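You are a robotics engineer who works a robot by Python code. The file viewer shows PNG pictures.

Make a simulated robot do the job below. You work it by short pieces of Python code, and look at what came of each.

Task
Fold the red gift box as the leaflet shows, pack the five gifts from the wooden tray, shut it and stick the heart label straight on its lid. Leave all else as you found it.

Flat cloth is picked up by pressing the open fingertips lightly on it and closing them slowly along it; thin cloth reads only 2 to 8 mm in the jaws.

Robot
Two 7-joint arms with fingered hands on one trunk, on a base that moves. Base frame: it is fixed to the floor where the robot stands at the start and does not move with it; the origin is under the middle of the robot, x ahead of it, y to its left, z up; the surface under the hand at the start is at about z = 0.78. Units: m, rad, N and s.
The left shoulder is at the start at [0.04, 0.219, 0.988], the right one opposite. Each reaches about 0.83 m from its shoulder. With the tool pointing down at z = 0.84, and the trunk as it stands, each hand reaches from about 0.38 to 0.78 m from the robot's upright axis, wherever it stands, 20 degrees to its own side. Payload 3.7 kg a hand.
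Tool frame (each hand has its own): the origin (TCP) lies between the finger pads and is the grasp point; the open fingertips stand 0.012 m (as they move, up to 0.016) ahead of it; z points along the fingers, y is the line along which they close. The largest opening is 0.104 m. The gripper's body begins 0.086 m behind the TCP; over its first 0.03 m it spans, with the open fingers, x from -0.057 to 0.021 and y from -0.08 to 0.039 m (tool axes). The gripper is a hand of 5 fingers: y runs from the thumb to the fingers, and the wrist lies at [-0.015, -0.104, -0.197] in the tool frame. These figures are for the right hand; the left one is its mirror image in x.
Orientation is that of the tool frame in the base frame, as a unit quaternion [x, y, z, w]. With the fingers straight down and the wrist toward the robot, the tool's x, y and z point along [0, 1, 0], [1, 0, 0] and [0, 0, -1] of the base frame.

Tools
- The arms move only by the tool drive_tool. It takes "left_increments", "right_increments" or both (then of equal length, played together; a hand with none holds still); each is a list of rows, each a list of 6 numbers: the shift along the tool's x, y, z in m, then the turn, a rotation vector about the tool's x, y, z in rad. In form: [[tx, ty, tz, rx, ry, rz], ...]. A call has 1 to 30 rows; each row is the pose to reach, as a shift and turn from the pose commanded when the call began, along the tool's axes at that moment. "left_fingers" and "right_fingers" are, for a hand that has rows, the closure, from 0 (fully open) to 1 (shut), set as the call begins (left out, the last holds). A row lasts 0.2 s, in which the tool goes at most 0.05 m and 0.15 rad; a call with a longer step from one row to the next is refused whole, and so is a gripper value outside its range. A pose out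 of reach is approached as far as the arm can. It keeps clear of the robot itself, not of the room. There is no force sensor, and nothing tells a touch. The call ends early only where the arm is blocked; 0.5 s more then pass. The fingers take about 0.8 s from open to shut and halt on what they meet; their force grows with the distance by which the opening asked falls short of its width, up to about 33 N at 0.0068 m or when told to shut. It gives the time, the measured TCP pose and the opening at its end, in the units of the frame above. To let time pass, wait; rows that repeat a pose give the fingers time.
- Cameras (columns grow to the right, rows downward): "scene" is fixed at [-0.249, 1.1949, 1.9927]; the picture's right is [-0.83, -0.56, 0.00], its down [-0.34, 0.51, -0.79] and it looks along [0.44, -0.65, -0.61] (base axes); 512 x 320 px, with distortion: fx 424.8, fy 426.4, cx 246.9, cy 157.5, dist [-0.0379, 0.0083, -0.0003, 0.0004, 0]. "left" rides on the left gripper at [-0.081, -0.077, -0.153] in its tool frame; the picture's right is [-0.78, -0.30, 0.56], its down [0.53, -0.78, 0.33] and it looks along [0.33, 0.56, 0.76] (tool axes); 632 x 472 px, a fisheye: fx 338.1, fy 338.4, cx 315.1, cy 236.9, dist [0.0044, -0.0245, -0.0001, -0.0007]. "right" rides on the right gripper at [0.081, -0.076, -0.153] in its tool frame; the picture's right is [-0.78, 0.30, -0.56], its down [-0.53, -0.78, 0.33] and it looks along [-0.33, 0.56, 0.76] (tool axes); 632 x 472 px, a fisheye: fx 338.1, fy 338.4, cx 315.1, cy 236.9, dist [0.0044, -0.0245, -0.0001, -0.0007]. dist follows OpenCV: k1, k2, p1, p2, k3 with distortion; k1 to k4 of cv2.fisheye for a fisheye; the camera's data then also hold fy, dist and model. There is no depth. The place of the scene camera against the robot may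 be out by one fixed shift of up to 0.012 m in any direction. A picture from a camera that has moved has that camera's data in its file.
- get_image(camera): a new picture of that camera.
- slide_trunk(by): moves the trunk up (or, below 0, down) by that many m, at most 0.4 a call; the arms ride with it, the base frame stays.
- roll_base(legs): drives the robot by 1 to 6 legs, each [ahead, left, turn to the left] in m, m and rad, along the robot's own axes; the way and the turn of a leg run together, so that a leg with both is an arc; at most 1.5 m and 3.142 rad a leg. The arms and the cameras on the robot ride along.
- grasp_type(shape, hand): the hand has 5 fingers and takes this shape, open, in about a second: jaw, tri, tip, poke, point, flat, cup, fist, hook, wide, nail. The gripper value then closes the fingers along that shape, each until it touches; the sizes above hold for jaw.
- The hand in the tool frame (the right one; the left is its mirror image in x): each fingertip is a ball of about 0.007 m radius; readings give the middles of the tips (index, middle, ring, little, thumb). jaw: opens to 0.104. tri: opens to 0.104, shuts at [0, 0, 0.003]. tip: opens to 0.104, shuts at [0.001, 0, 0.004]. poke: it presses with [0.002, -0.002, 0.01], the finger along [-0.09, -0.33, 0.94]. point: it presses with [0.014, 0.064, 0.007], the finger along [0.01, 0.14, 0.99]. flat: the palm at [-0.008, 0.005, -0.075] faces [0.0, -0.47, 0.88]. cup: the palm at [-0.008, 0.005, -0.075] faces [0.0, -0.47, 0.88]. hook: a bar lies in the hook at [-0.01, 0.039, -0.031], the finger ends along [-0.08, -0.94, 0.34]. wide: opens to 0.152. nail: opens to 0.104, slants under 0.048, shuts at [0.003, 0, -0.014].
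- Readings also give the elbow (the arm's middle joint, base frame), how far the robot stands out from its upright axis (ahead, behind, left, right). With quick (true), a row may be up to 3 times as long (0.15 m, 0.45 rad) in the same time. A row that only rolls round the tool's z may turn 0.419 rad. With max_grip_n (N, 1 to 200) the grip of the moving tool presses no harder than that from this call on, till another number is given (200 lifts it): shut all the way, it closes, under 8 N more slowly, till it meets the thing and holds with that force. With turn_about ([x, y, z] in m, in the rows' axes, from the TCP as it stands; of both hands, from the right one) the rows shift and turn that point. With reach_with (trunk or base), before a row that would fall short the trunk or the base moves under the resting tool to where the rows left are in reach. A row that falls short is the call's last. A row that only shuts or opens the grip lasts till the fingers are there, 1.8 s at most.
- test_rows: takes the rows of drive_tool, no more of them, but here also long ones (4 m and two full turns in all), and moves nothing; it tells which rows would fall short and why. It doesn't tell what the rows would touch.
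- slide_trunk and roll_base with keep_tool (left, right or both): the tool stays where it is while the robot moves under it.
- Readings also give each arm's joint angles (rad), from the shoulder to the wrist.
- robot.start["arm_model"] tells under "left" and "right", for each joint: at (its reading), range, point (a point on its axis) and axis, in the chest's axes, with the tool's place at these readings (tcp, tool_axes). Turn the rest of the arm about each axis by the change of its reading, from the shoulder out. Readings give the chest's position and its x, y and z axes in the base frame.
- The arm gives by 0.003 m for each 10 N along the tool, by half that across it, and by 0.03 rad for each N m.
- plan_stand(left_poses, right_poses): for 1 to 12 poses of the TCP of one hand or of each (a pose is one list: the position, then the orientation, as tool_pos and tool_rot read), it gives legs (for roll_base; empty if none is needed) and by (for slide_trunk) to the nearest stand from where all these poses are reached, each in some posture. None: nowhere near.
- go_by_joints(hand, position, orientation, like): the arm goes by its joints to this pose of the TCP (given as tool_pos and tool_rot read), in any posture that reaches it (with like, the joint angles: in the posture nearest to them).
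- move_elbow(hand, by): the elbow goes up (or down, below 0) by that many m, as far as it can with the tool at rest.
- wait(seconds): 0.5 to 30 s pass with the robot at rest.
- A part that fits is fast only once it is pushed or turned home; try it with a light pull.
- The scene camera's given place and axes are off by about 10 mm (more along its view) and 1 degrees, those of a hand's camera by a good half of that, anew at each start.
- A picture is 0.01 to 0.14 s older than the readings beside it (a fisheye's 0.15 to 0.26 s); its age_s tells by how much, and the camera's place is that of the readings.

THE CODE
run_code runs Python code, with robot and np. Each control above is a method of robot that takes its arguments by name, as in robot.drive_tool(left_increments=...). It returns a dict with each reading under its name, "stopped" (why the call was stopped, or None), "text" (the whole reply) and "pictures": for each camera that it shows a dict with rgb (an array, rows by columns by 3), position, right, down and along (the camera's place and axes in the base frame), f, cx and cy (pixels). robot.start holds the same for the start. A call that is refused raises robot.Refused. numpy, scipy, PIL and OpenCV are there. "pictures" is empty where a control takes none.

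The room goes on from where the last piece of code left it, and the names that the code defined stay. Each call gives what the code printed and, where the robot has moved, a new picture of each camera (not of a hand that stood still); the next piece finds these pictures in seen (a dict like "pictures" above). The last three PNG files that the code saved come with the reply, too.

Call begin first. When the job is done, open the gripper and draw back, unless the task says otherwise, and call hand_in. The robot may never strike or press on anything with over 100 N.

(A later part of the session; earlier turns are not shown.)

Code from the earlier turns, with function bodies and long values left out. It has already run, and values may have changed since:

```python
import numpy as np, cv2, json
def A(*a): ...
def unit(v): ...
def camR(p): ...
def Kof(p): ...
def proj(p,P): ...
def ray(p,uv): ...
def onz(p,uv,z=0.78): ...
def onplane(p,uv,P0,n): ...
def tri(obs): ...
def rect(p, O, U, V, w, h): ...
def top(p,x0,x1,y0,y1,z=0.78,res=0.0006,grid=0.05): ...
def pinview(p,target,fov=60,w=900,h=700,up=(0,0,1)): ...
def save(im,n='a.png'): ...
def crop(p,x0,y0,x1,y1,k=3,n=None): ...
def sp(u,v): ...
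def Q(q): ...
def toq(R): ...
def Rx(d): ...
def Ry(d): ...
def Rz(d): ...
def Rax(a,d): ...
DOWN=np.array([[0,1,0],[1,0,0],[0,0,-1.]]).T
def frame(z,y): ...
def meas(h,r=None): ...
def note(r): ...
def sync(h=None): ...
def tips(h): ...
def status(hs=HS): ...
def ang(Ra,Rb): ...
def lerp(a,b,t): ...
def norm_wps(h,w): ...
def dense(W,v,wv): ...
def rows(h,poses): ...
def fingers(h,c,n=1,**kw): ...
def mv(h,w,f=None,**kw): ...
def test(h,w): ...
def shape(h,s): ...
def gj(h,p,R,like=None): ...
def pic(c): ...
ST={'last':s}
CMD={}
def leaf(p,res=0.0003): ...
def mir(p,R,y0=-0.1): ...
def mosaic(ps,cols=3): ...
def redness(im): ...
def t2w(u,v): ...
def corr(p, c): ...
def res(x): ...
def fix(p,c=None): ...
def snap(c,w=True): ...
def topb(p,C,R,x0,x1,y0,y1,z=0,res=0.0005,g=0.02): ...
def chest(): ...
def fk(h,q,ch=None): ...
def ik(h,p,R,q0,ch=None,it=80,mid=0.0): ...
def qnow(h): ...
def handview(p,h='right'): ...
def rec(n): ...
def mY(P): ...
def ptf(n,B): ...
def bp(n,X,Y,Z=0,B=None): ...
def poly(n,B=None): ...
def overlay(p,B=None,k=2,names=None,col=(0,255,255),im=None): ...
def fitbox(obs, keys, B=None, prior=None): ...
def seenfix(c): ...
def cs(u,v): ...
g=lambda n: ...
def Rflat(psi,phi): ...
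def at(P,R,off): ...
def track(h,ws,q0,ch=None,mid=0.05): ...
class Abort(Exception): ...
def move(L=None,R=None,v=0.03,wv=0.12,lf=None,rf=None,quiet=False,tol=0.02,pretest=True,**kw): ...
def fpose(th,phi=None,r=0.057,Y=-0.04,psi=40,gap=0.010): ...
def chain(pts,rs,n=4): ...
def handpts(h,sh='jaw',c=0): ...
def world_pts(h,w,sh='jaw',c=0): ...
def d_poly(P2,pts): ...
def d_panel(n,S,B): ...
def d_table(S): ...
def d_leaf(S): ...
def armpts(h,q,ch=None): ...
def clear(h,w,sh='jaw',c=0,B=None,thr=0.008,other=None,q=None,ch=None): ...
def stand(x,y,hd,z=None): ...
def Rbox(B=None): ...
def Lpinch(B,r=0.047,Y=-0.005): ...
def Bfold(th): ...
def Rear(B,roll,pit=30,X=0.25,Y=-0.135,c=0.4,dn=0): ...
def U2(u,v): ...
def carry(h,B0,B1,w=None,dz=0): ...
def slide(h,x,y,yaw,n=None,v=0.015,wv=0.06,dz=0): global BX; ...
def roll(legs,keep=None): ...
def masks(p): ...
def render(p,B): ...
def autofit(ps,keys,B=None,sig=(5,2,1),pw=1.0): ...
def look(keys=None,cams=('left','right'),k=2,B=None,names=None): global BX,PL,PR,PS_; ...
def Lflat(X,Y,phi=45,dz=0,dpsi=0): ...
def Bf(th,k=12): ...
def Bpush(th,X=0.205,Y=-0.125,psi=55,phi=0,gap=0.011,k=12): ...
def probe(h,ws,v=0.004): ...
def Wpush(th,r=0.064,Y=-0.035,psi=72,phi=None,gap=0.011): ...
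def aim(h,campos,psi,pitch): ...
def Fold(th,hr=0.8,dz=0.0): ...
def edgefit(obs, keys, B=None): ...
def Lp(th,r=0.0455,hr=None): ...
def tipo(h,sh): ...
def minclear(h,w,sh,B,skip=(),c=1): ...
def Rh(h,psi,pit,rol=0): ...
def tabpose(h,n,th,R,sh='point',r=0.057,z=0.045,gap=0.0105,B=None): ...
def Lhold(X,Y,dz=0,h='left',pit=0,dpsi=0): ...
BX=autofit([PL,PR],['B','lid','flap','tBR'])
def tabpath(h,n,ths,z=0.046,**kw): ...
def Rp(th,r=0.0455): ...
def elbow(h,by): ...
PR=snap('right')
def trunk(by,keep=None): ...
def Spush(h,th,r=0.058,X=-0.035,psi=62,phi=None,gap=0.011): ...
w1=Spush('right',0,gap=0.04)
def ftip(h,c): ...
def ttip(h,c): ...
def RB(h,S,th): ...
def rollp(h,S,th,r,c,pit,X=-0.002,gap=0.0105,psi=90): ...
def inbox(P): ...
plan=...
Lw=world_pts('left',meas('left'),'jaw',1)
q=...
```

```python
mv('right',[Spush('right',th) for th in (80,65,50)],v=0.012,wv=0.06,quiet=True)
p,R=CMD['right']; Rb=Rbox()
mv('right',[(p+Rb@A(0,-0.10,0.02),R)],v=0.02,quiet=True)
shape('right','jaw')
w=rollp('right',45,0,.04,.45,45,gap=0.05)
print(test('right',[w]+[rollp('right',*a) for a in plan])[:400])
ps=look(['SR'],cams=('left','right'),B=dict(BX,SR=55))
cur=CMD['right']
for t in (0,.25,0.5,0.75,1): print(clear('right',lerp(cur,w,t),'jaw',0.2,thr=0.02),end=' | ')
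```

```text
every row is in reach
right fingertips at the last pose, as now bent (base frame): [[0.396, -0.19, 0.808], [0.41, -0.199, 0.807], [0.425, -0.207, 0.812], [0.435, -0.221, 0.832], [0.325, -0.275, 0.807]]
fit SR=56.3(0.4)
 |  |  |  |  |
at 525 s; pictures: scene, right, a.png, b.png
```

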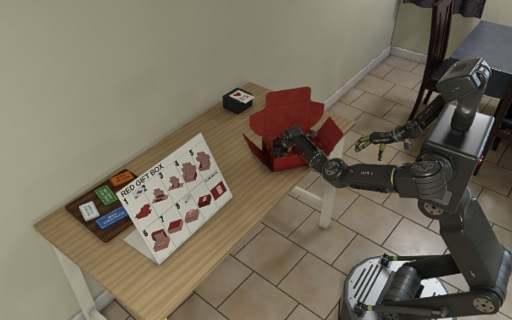

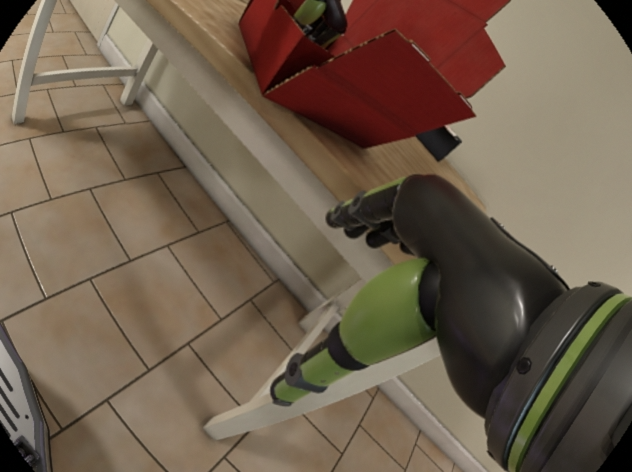

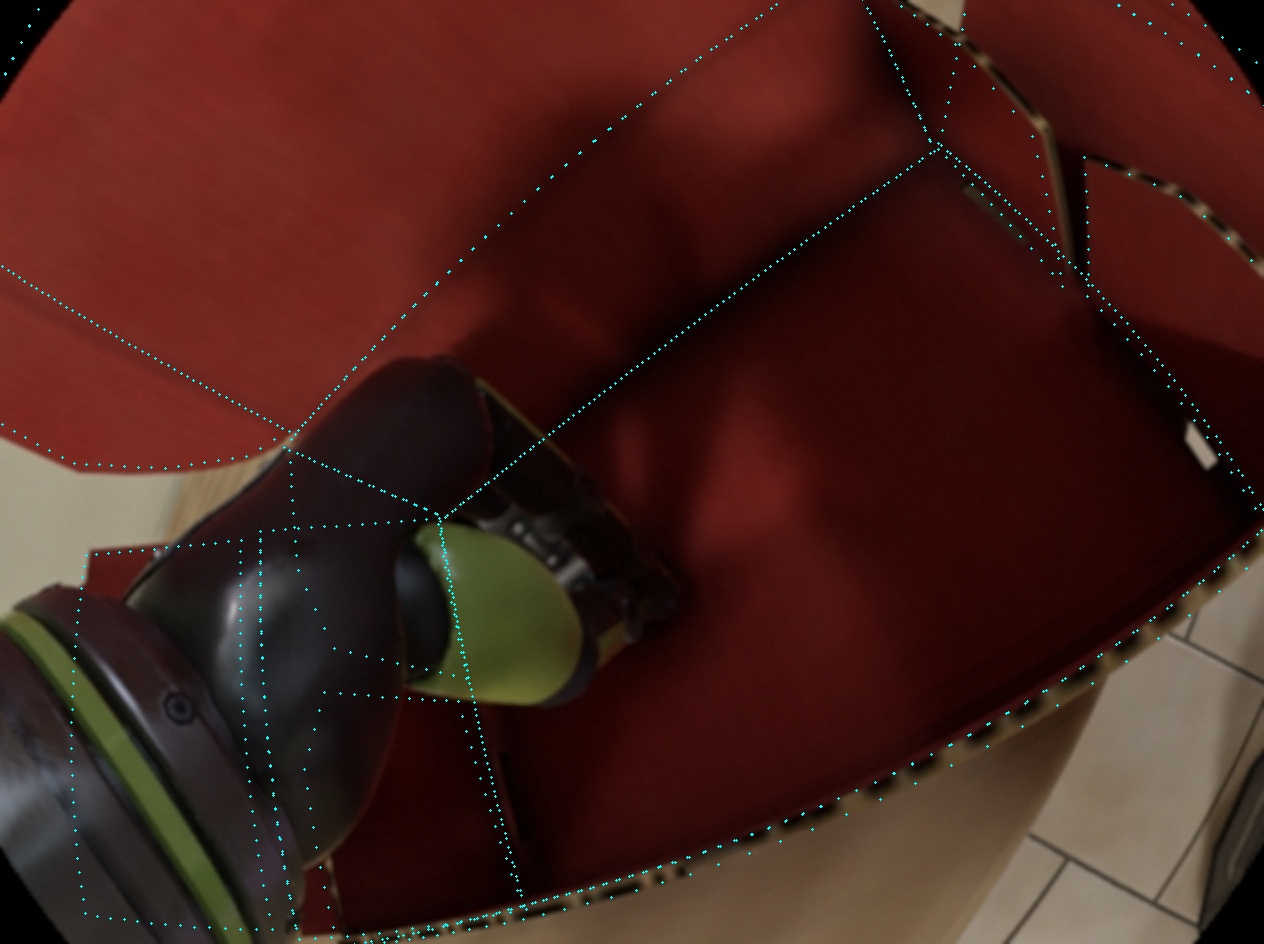

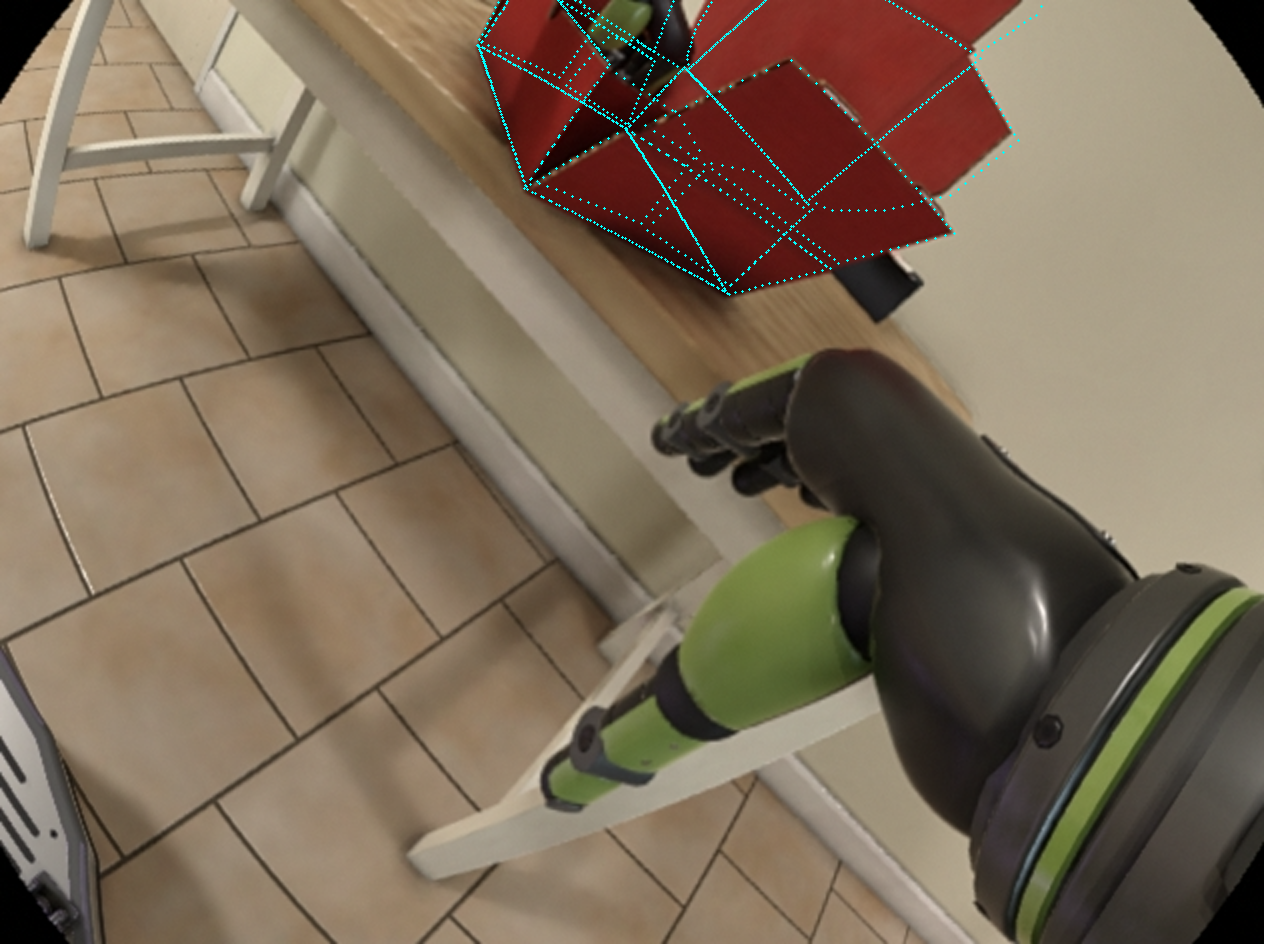

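```python
mv('right',[w],f=0.45,v=0.02)
print(ST['last']['right_fingertips'])
mv('right',[rollp('right',*a) for a in plan[:5]],v=0.008,wv=0.06)
ps=look(None,cams=('left','right','scene'),B=RB('right',90,45))
```

```text
right pos [ 0.2644 -0.361   0.81  ] err mm [ 0.5  0.1 -0.4] ang [-0.   0.1 -0.1] w 0.053 q [-0.03  0.85 -0.18  1.64 -0.82  0.71  1.55] el [-0.14 -0.57  0.92]
[[0.0063, 0.0348, 0.0044], [-0.0103, 0.0341, 0.0035], [-0.0268, 0.0359, 0.0005], [-0.0417, 0.0349, -0.0093], [0.0001, -0.032, 0.0029]]
right pos [ 0.3575 -0.2475  0.8889] err mm [ 0.6 -0.9  1. ] ang [ 0.3 -0.2  0. ] w 0.0561 q [ 0.78  0.88 -0.92  1.69 -1.53  0.48  2.59] el [-0.   -0.57  1.  ]
at 535 s; pictures: scene, right, a.png, b.png, c.png
```

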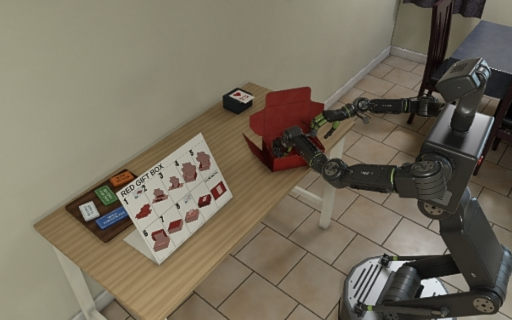

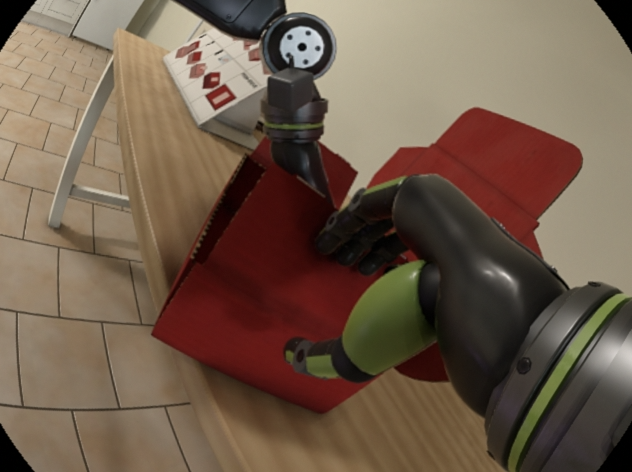

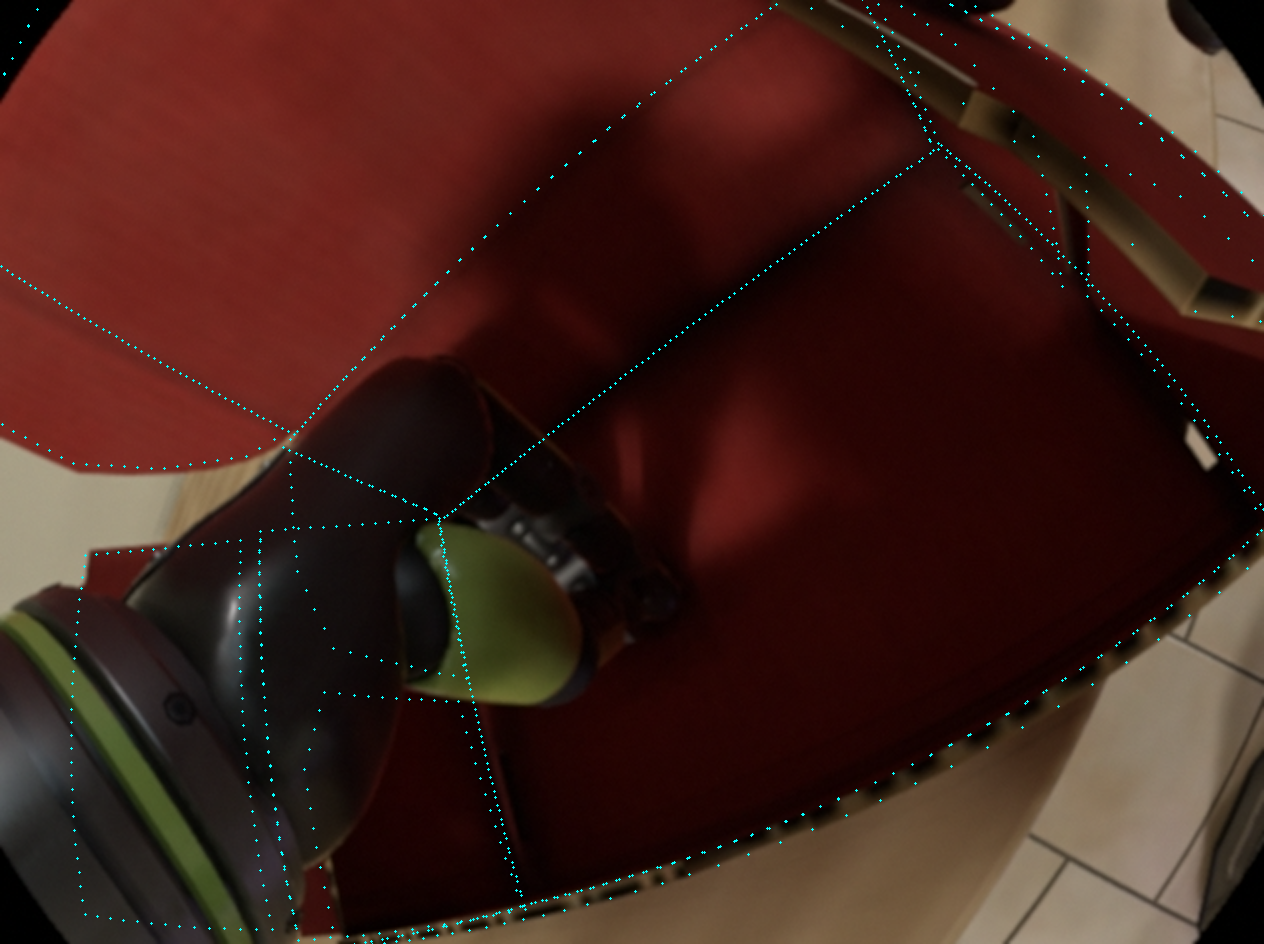

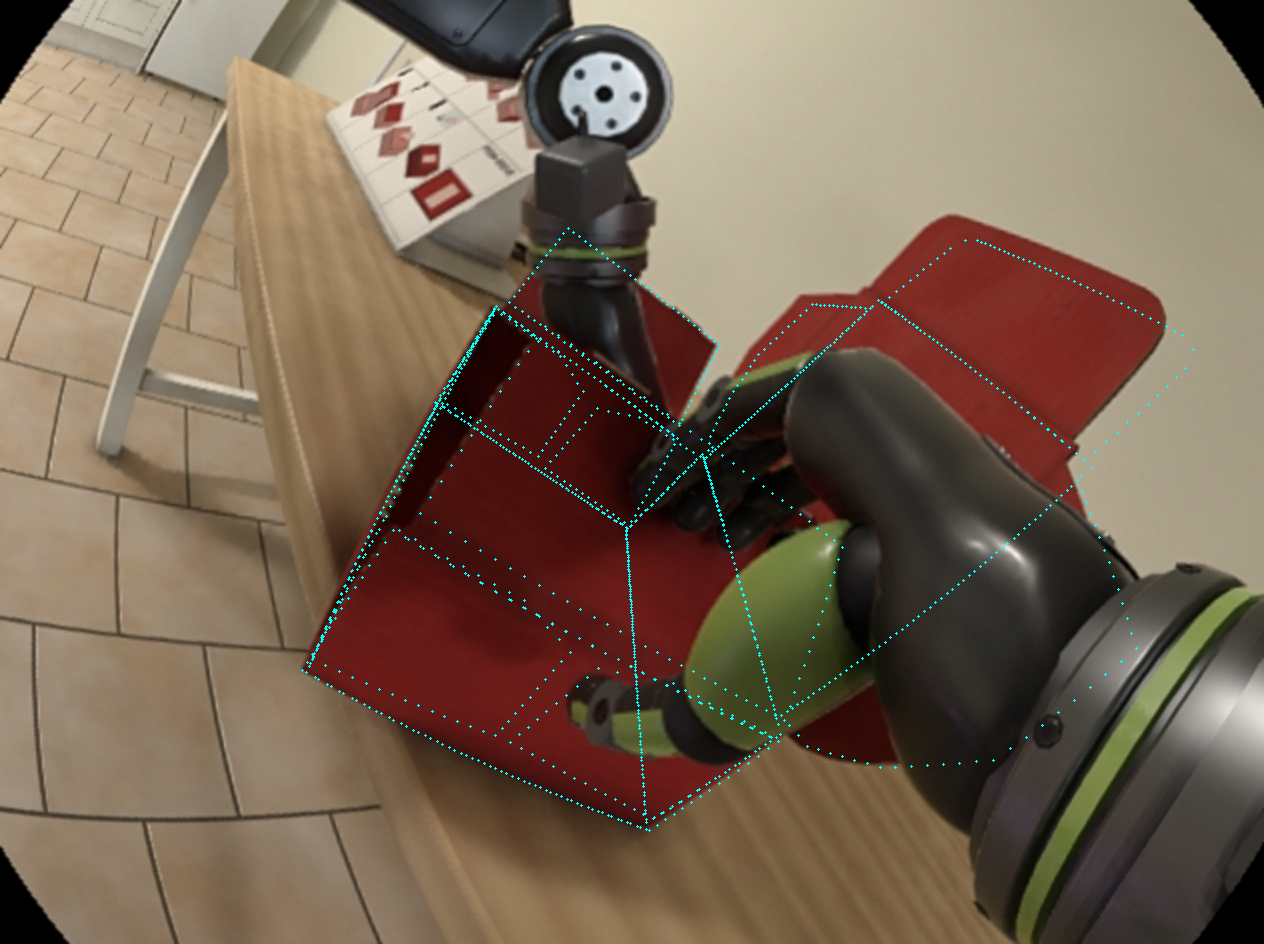

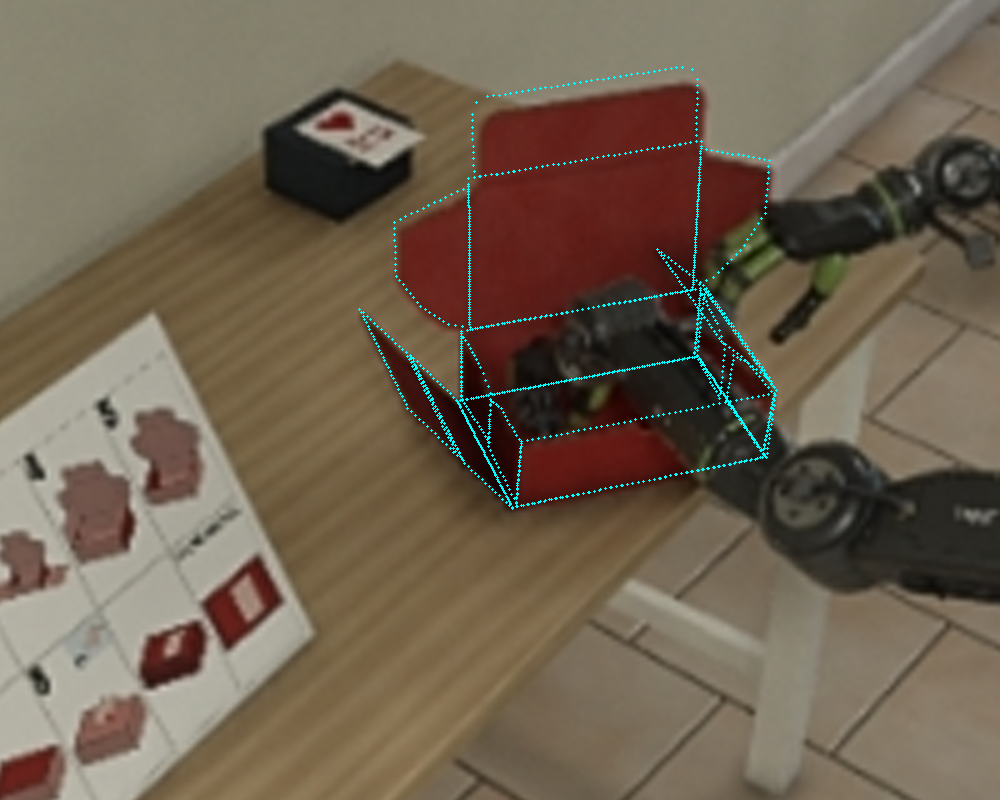

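```python
elbow('right',0.08)
mv('right',[rollp('right',*a) for a in plan[5:8]],v=0.008,wv=0.06)
ps=look(None,cams=('left','right'),B=RB('right',90,105))
```

```text
right pos [ 0.3576 -0.2471  0.889 ] err mm [ 0.7 -0.5  1.1] ang [ 0.3 -0.3 -0.1] w 0.057 q [ 1.2   0.97 -1.52  1.69 -1.05  0.19  2.34] el [ 0.02 -0.58  1.07]
right pos [ 0.3732 -0.2264  0.8505] err mm [0.5 0.8 0.8] ang [ 0.3 -0.3  0.1] w 0.0567 q [ 1.44  0.8  -1.86  1.56 -1.16  0.18  2.6 ] el [ 0.07 -0.55  1.11]
at 539 s; pictures: scene, right, a.png, b.png
```

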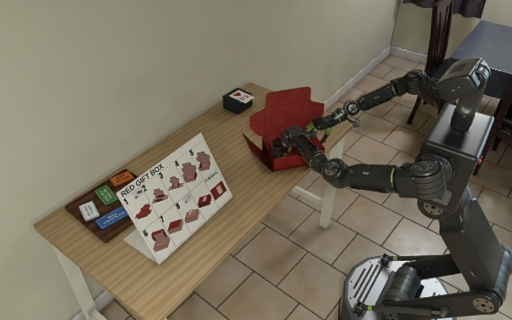

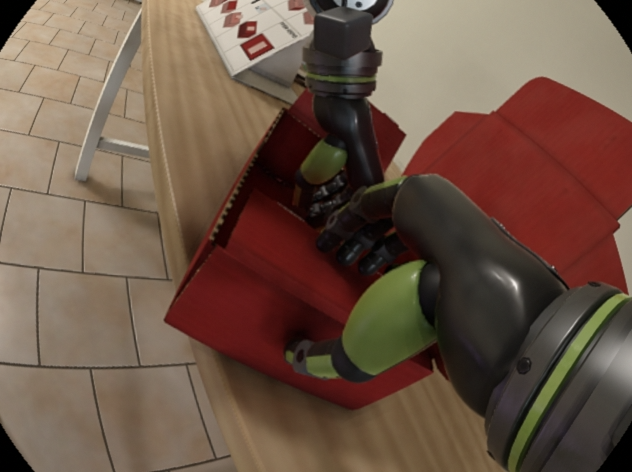

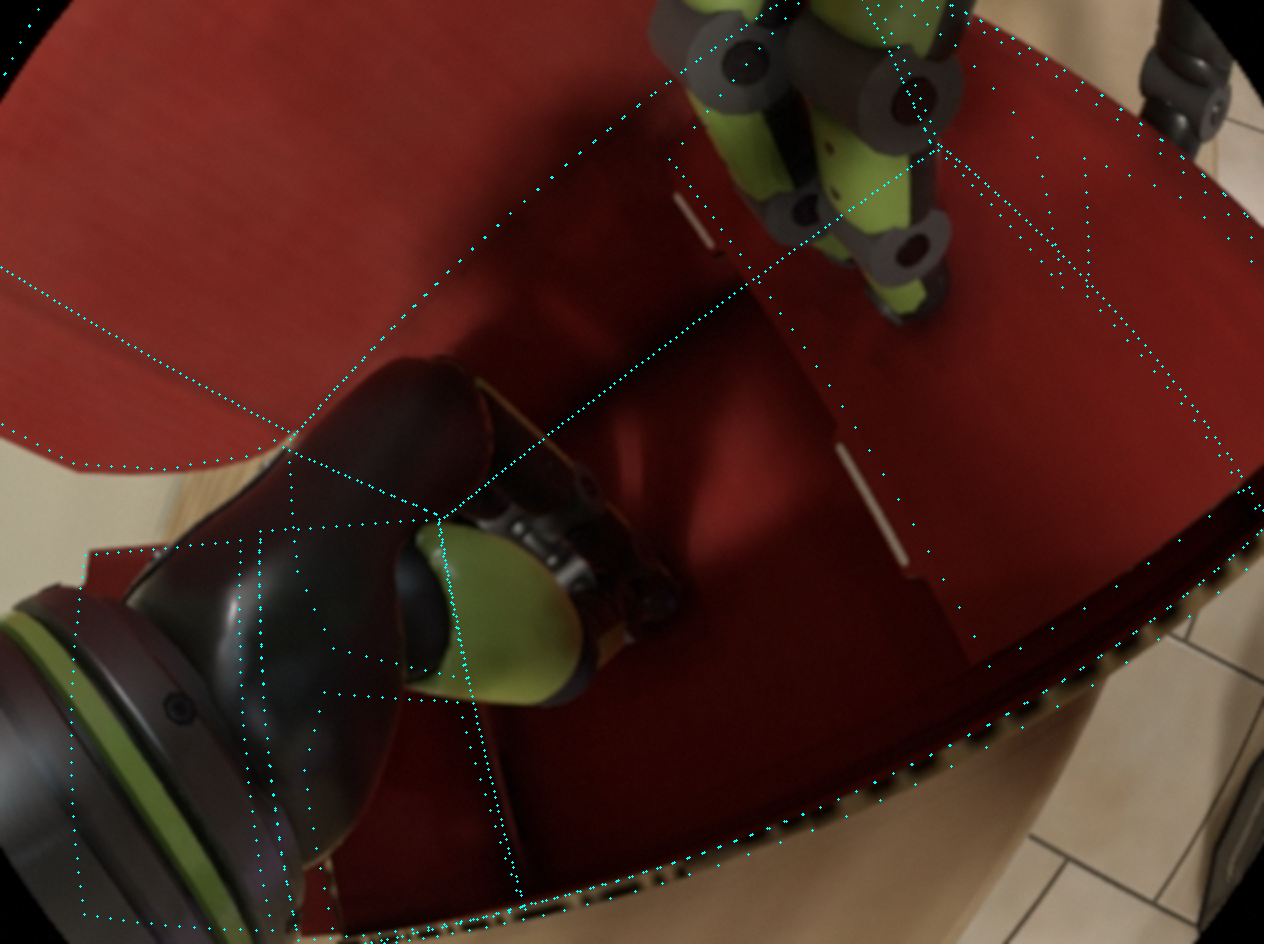

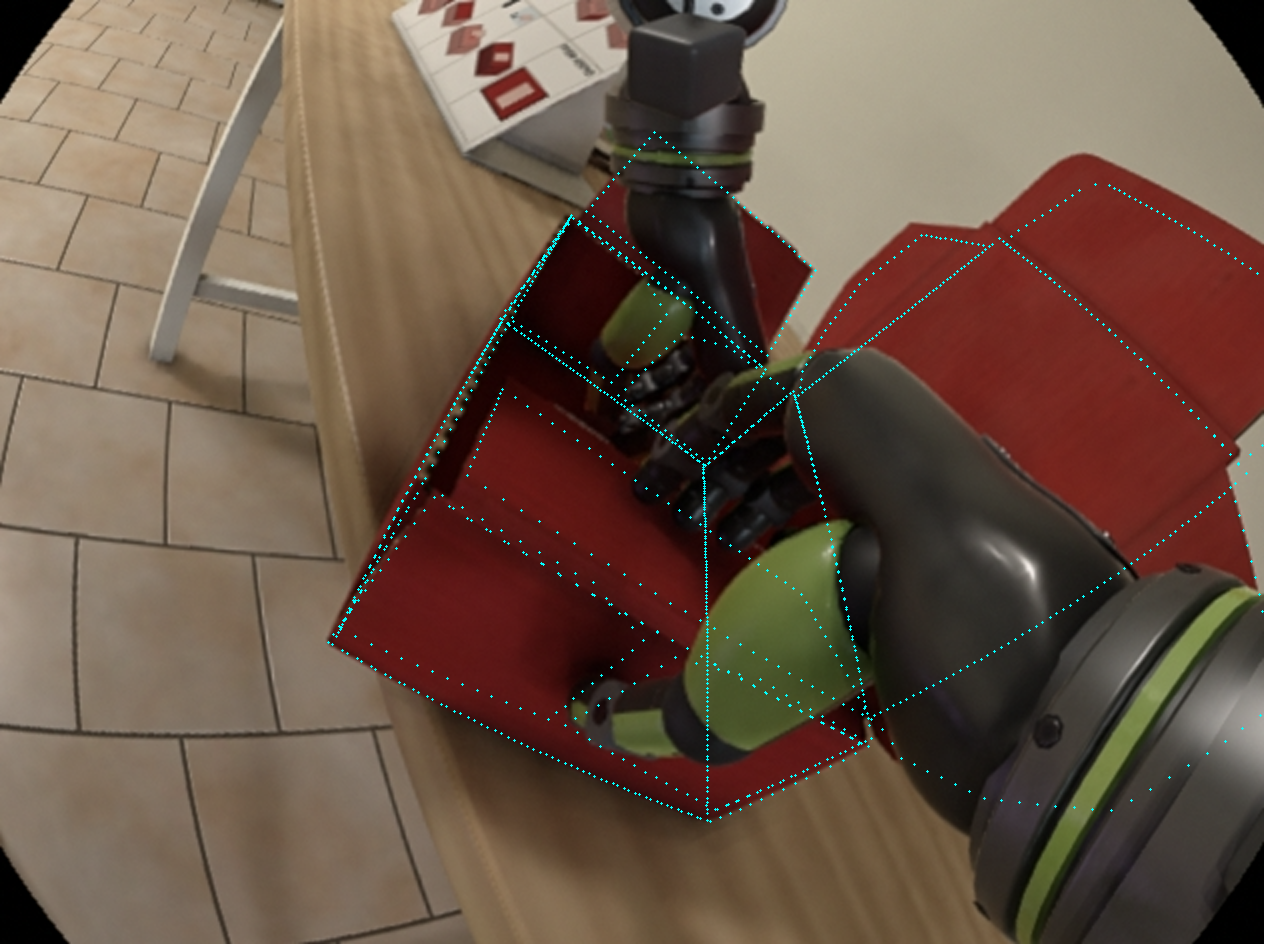

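```python
from scipy.optimize import brentq
def rollc(h,th,r,pit,ut=0.132):
    f=lambda c:abs(inbox((lambda w:w[0]+w[1]@ttip(h,c))(rollp(h,90,th,r,c,pit)))[1])-ut
    c=brentq(f,0,1.2); return c,rollp(h,90,th,r,c,pit)
def rollstep(h,th,r,pit,**kw):
    c,w=rollc(h,th,r,pit); mv(h,[w],f=min(c,1),v=0.005,wv=0.05,quiet=True,**kw)
    p,R=meas(h); T=np.array([inbox(t) for t in tips(h)])
    print(th,'c %.2f'%c,'w',ST['last'][h+'_grip_width'],'err',np.round((p-w[0])@Rbox()*1000,1),'mid',np.round(T[1],4),'thumb',np.round(T[4],4),np.round(qnow(h),2))
for a in [(120,.048,14),(135,.049,7),(148,.049,3),(160,.049,0)]: rollstep('right',*a)
ps=look(None,cams=('left','right'),B=RB('right',90,160))
```

```text
120 c 0.50 w 0.0526 err [-0.3  1.7  0.7] mid [-0.0021 -0.0632  0.0689] thumb [-0.0128 -0.13    0.0519] [ 1.6   0.7  -2.06  1.52 -1.21  0.22  2.79]
135 c 0.55 w 0.0447 err [0.1 0.2 1.1] mid [-0.0014 -0.0701  0.055 ] thumb [-0.0136 -0.1284  0.048 ] [ 1.66  0.63 -2.14  1.48 -1.22  0.3   2.86]
148 c 0.62 w 0.0379 err [ 0.6 -1.2  0.8] mid [-0.0014 -0.08    0.045 ] thumb [-0.0125 -0.1296  0.0432] [ 1.67  0.59 -2.16  1.44 -1.21  0.36  2.88]
160 c 0.70 w 0.028 err [ 2.3 -2.5  2.3] mid [ 0.0002 -0.0928  0.0393] thumb [-0.0109 -0.1283  0.0402] [ 1.68  0.56 -2.18  1.42 -1.2   0.41  2.9 ]
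at 543 s; pictures: scene, right, a.png, b.png
```

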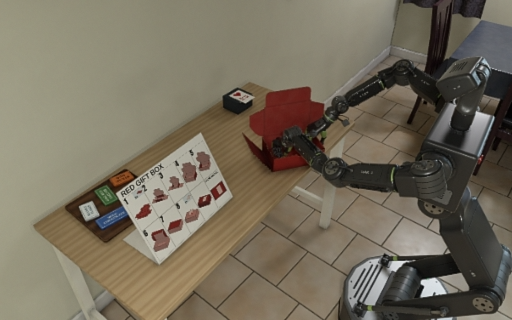

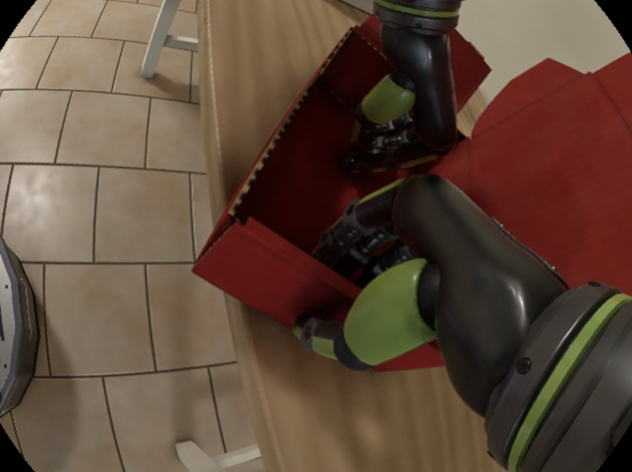

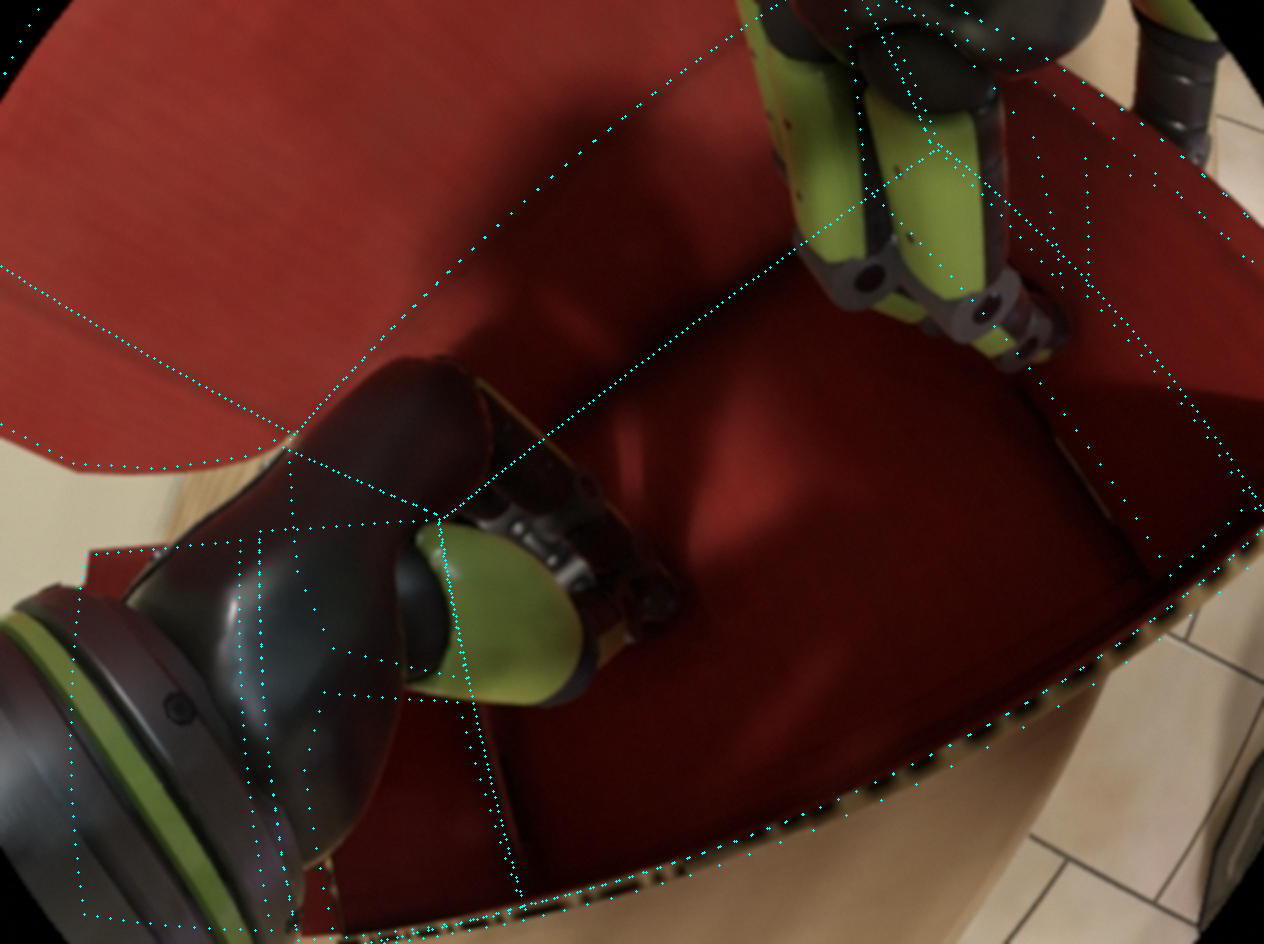

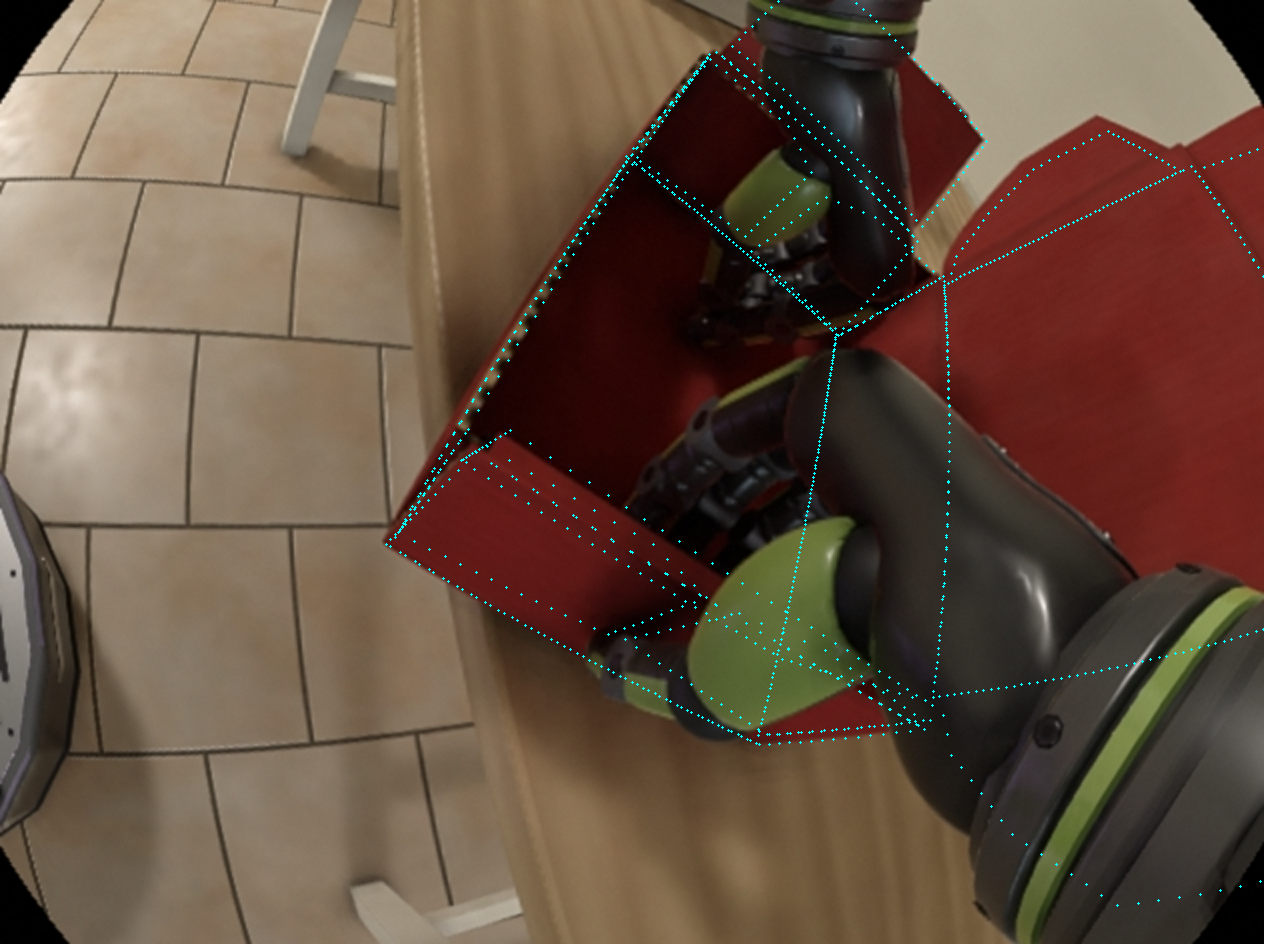

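```python
status()
print(np.round([inbox(t) for t in tips('right')],4)); print(ST['last']['right_fingertips'])
def gam(im,g=0.55): return (255*(np.asarray(im)/255.)**g).astype(np.uint8)
save(gam(crop(PL,330,0,632,320,4)),'a.png'); save(gam(crop(PR,170,140,470,400,4)),'b.png')
```

```text
left pos [ 0.4632 -0.1242  0.795 ] err mm [ 2.9 -0.1  7.2] ang [ 0.3 -0.5  0. ] w 0.0 q [ 1.12  0.   -0.98  0.66  0.95 -0.89 -0.19] el [0.13 0.09 1.02]
right pos [ 0.3687 -0.2337  0.8211] err mm [ 1.  -0.4  2.1] ang [ 0.   0.1 -0.2] w 0.029 q [ 1.68  0.56 -2.18  1.42 -1.21  0.41  2.9 ] el [ 0.12 -0.49  1.16]
[[-0.0173 -0.0863  0.0388]
 [-0.0009 -0.0855  0.039 ]
 [ 0.0152 -0.0892  0.0415]
 [ 0.0317 -0.0872  0.054 ]
 [-0.0122 -0.1289  0.0391]]
[[0.0054, 0.0215, 0.0033], [-0.011, 0.0224, 0.0031], [-0.0271, 0.0187, 0.0005], [-0.0436, 0.0208, -0.012], [0.0001, -0.0211, 0.003]]
at 543 s; pictures: a.png, b.png
```

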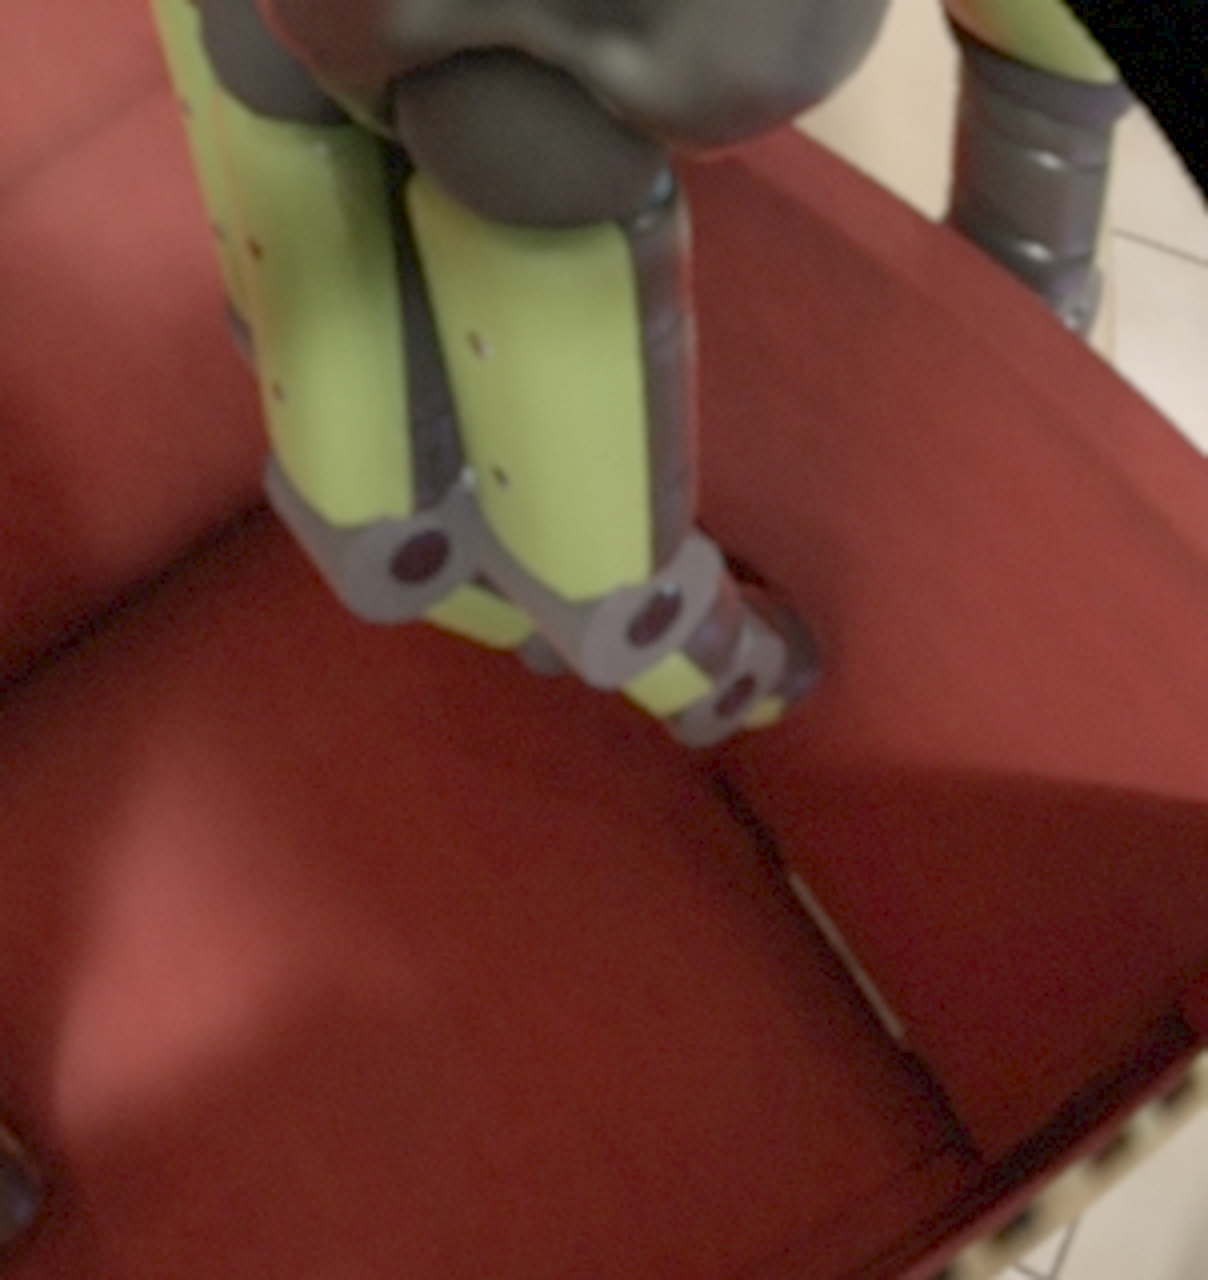

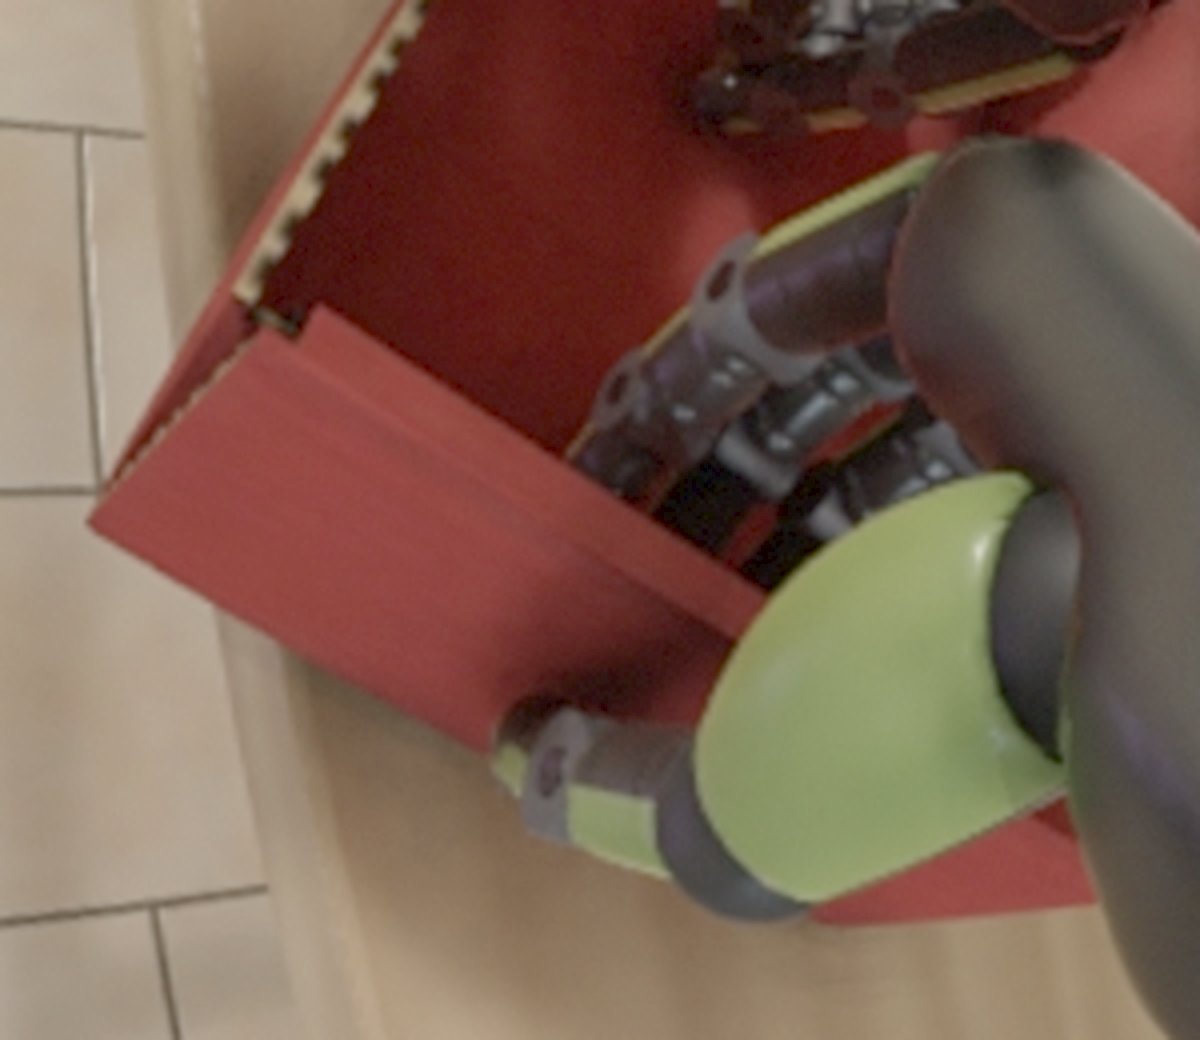

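```python
for a in [(167,.049,0),(174,.049,0),(180,.049,0)]:
    rollstep('right',*a); note(robot.wait(seconds=0.5)); print('   settled',np.round((meas('right')[0]-CMD['right'][0])@Rbox()*1000,1),np.round([inbox(t)[1] for t in tips('right')],4))
ps=look(None,cams=('left','right'),B=RB('right',90,180))
save(gam(crop(PL,330,0,632,320,4)),'a.png'); save(gam(crop(PR,170,140,470,400,4)),'b.png')
```

```text
167 c 0.75 w 0.027 err [ 0.  -0.8  2.5] mid [-0.0024 -0.0924  0.0361] thumb [-0.0126 -0.1285  0.0369] [ 1.67  0.57 -2.18  1.43 -1.21  0.4   2.9 ]
   settled [0.1 0.1 1.5] [-0.0915 -0.091  -0.0919 -0.0929 -0.1285]
174 c 0.80 w 0.024 err [0.2 1.  2.4] mid [-0.0018 -0.0935  0.0335] thumb [-0.0134 -0.1285  0.034 ] [ 1.67  0.57 -2.18  1.43 -1.21  0.39  2.89]
   settled [0.3 1.3 2.7] [-0.0943 -0.095  -0.0959 -0.0944 -0.1288]
180 c 0.85 w 0.0232 err [0.  3.1 4.2] mid [-0.002  -0.0958  0.0335] thumb [-0.0128 -0.1296  0.0338] [ 1.67  0.58 -2.19  1.44 -1.22  0.38  2.89]
   settled [-0.4  2.   3.2] [-0.0962 -0.0969 -0.0966 -0.0984 -0.1292]
at 547 s; pictures: scene, right, a.png, b.png
```

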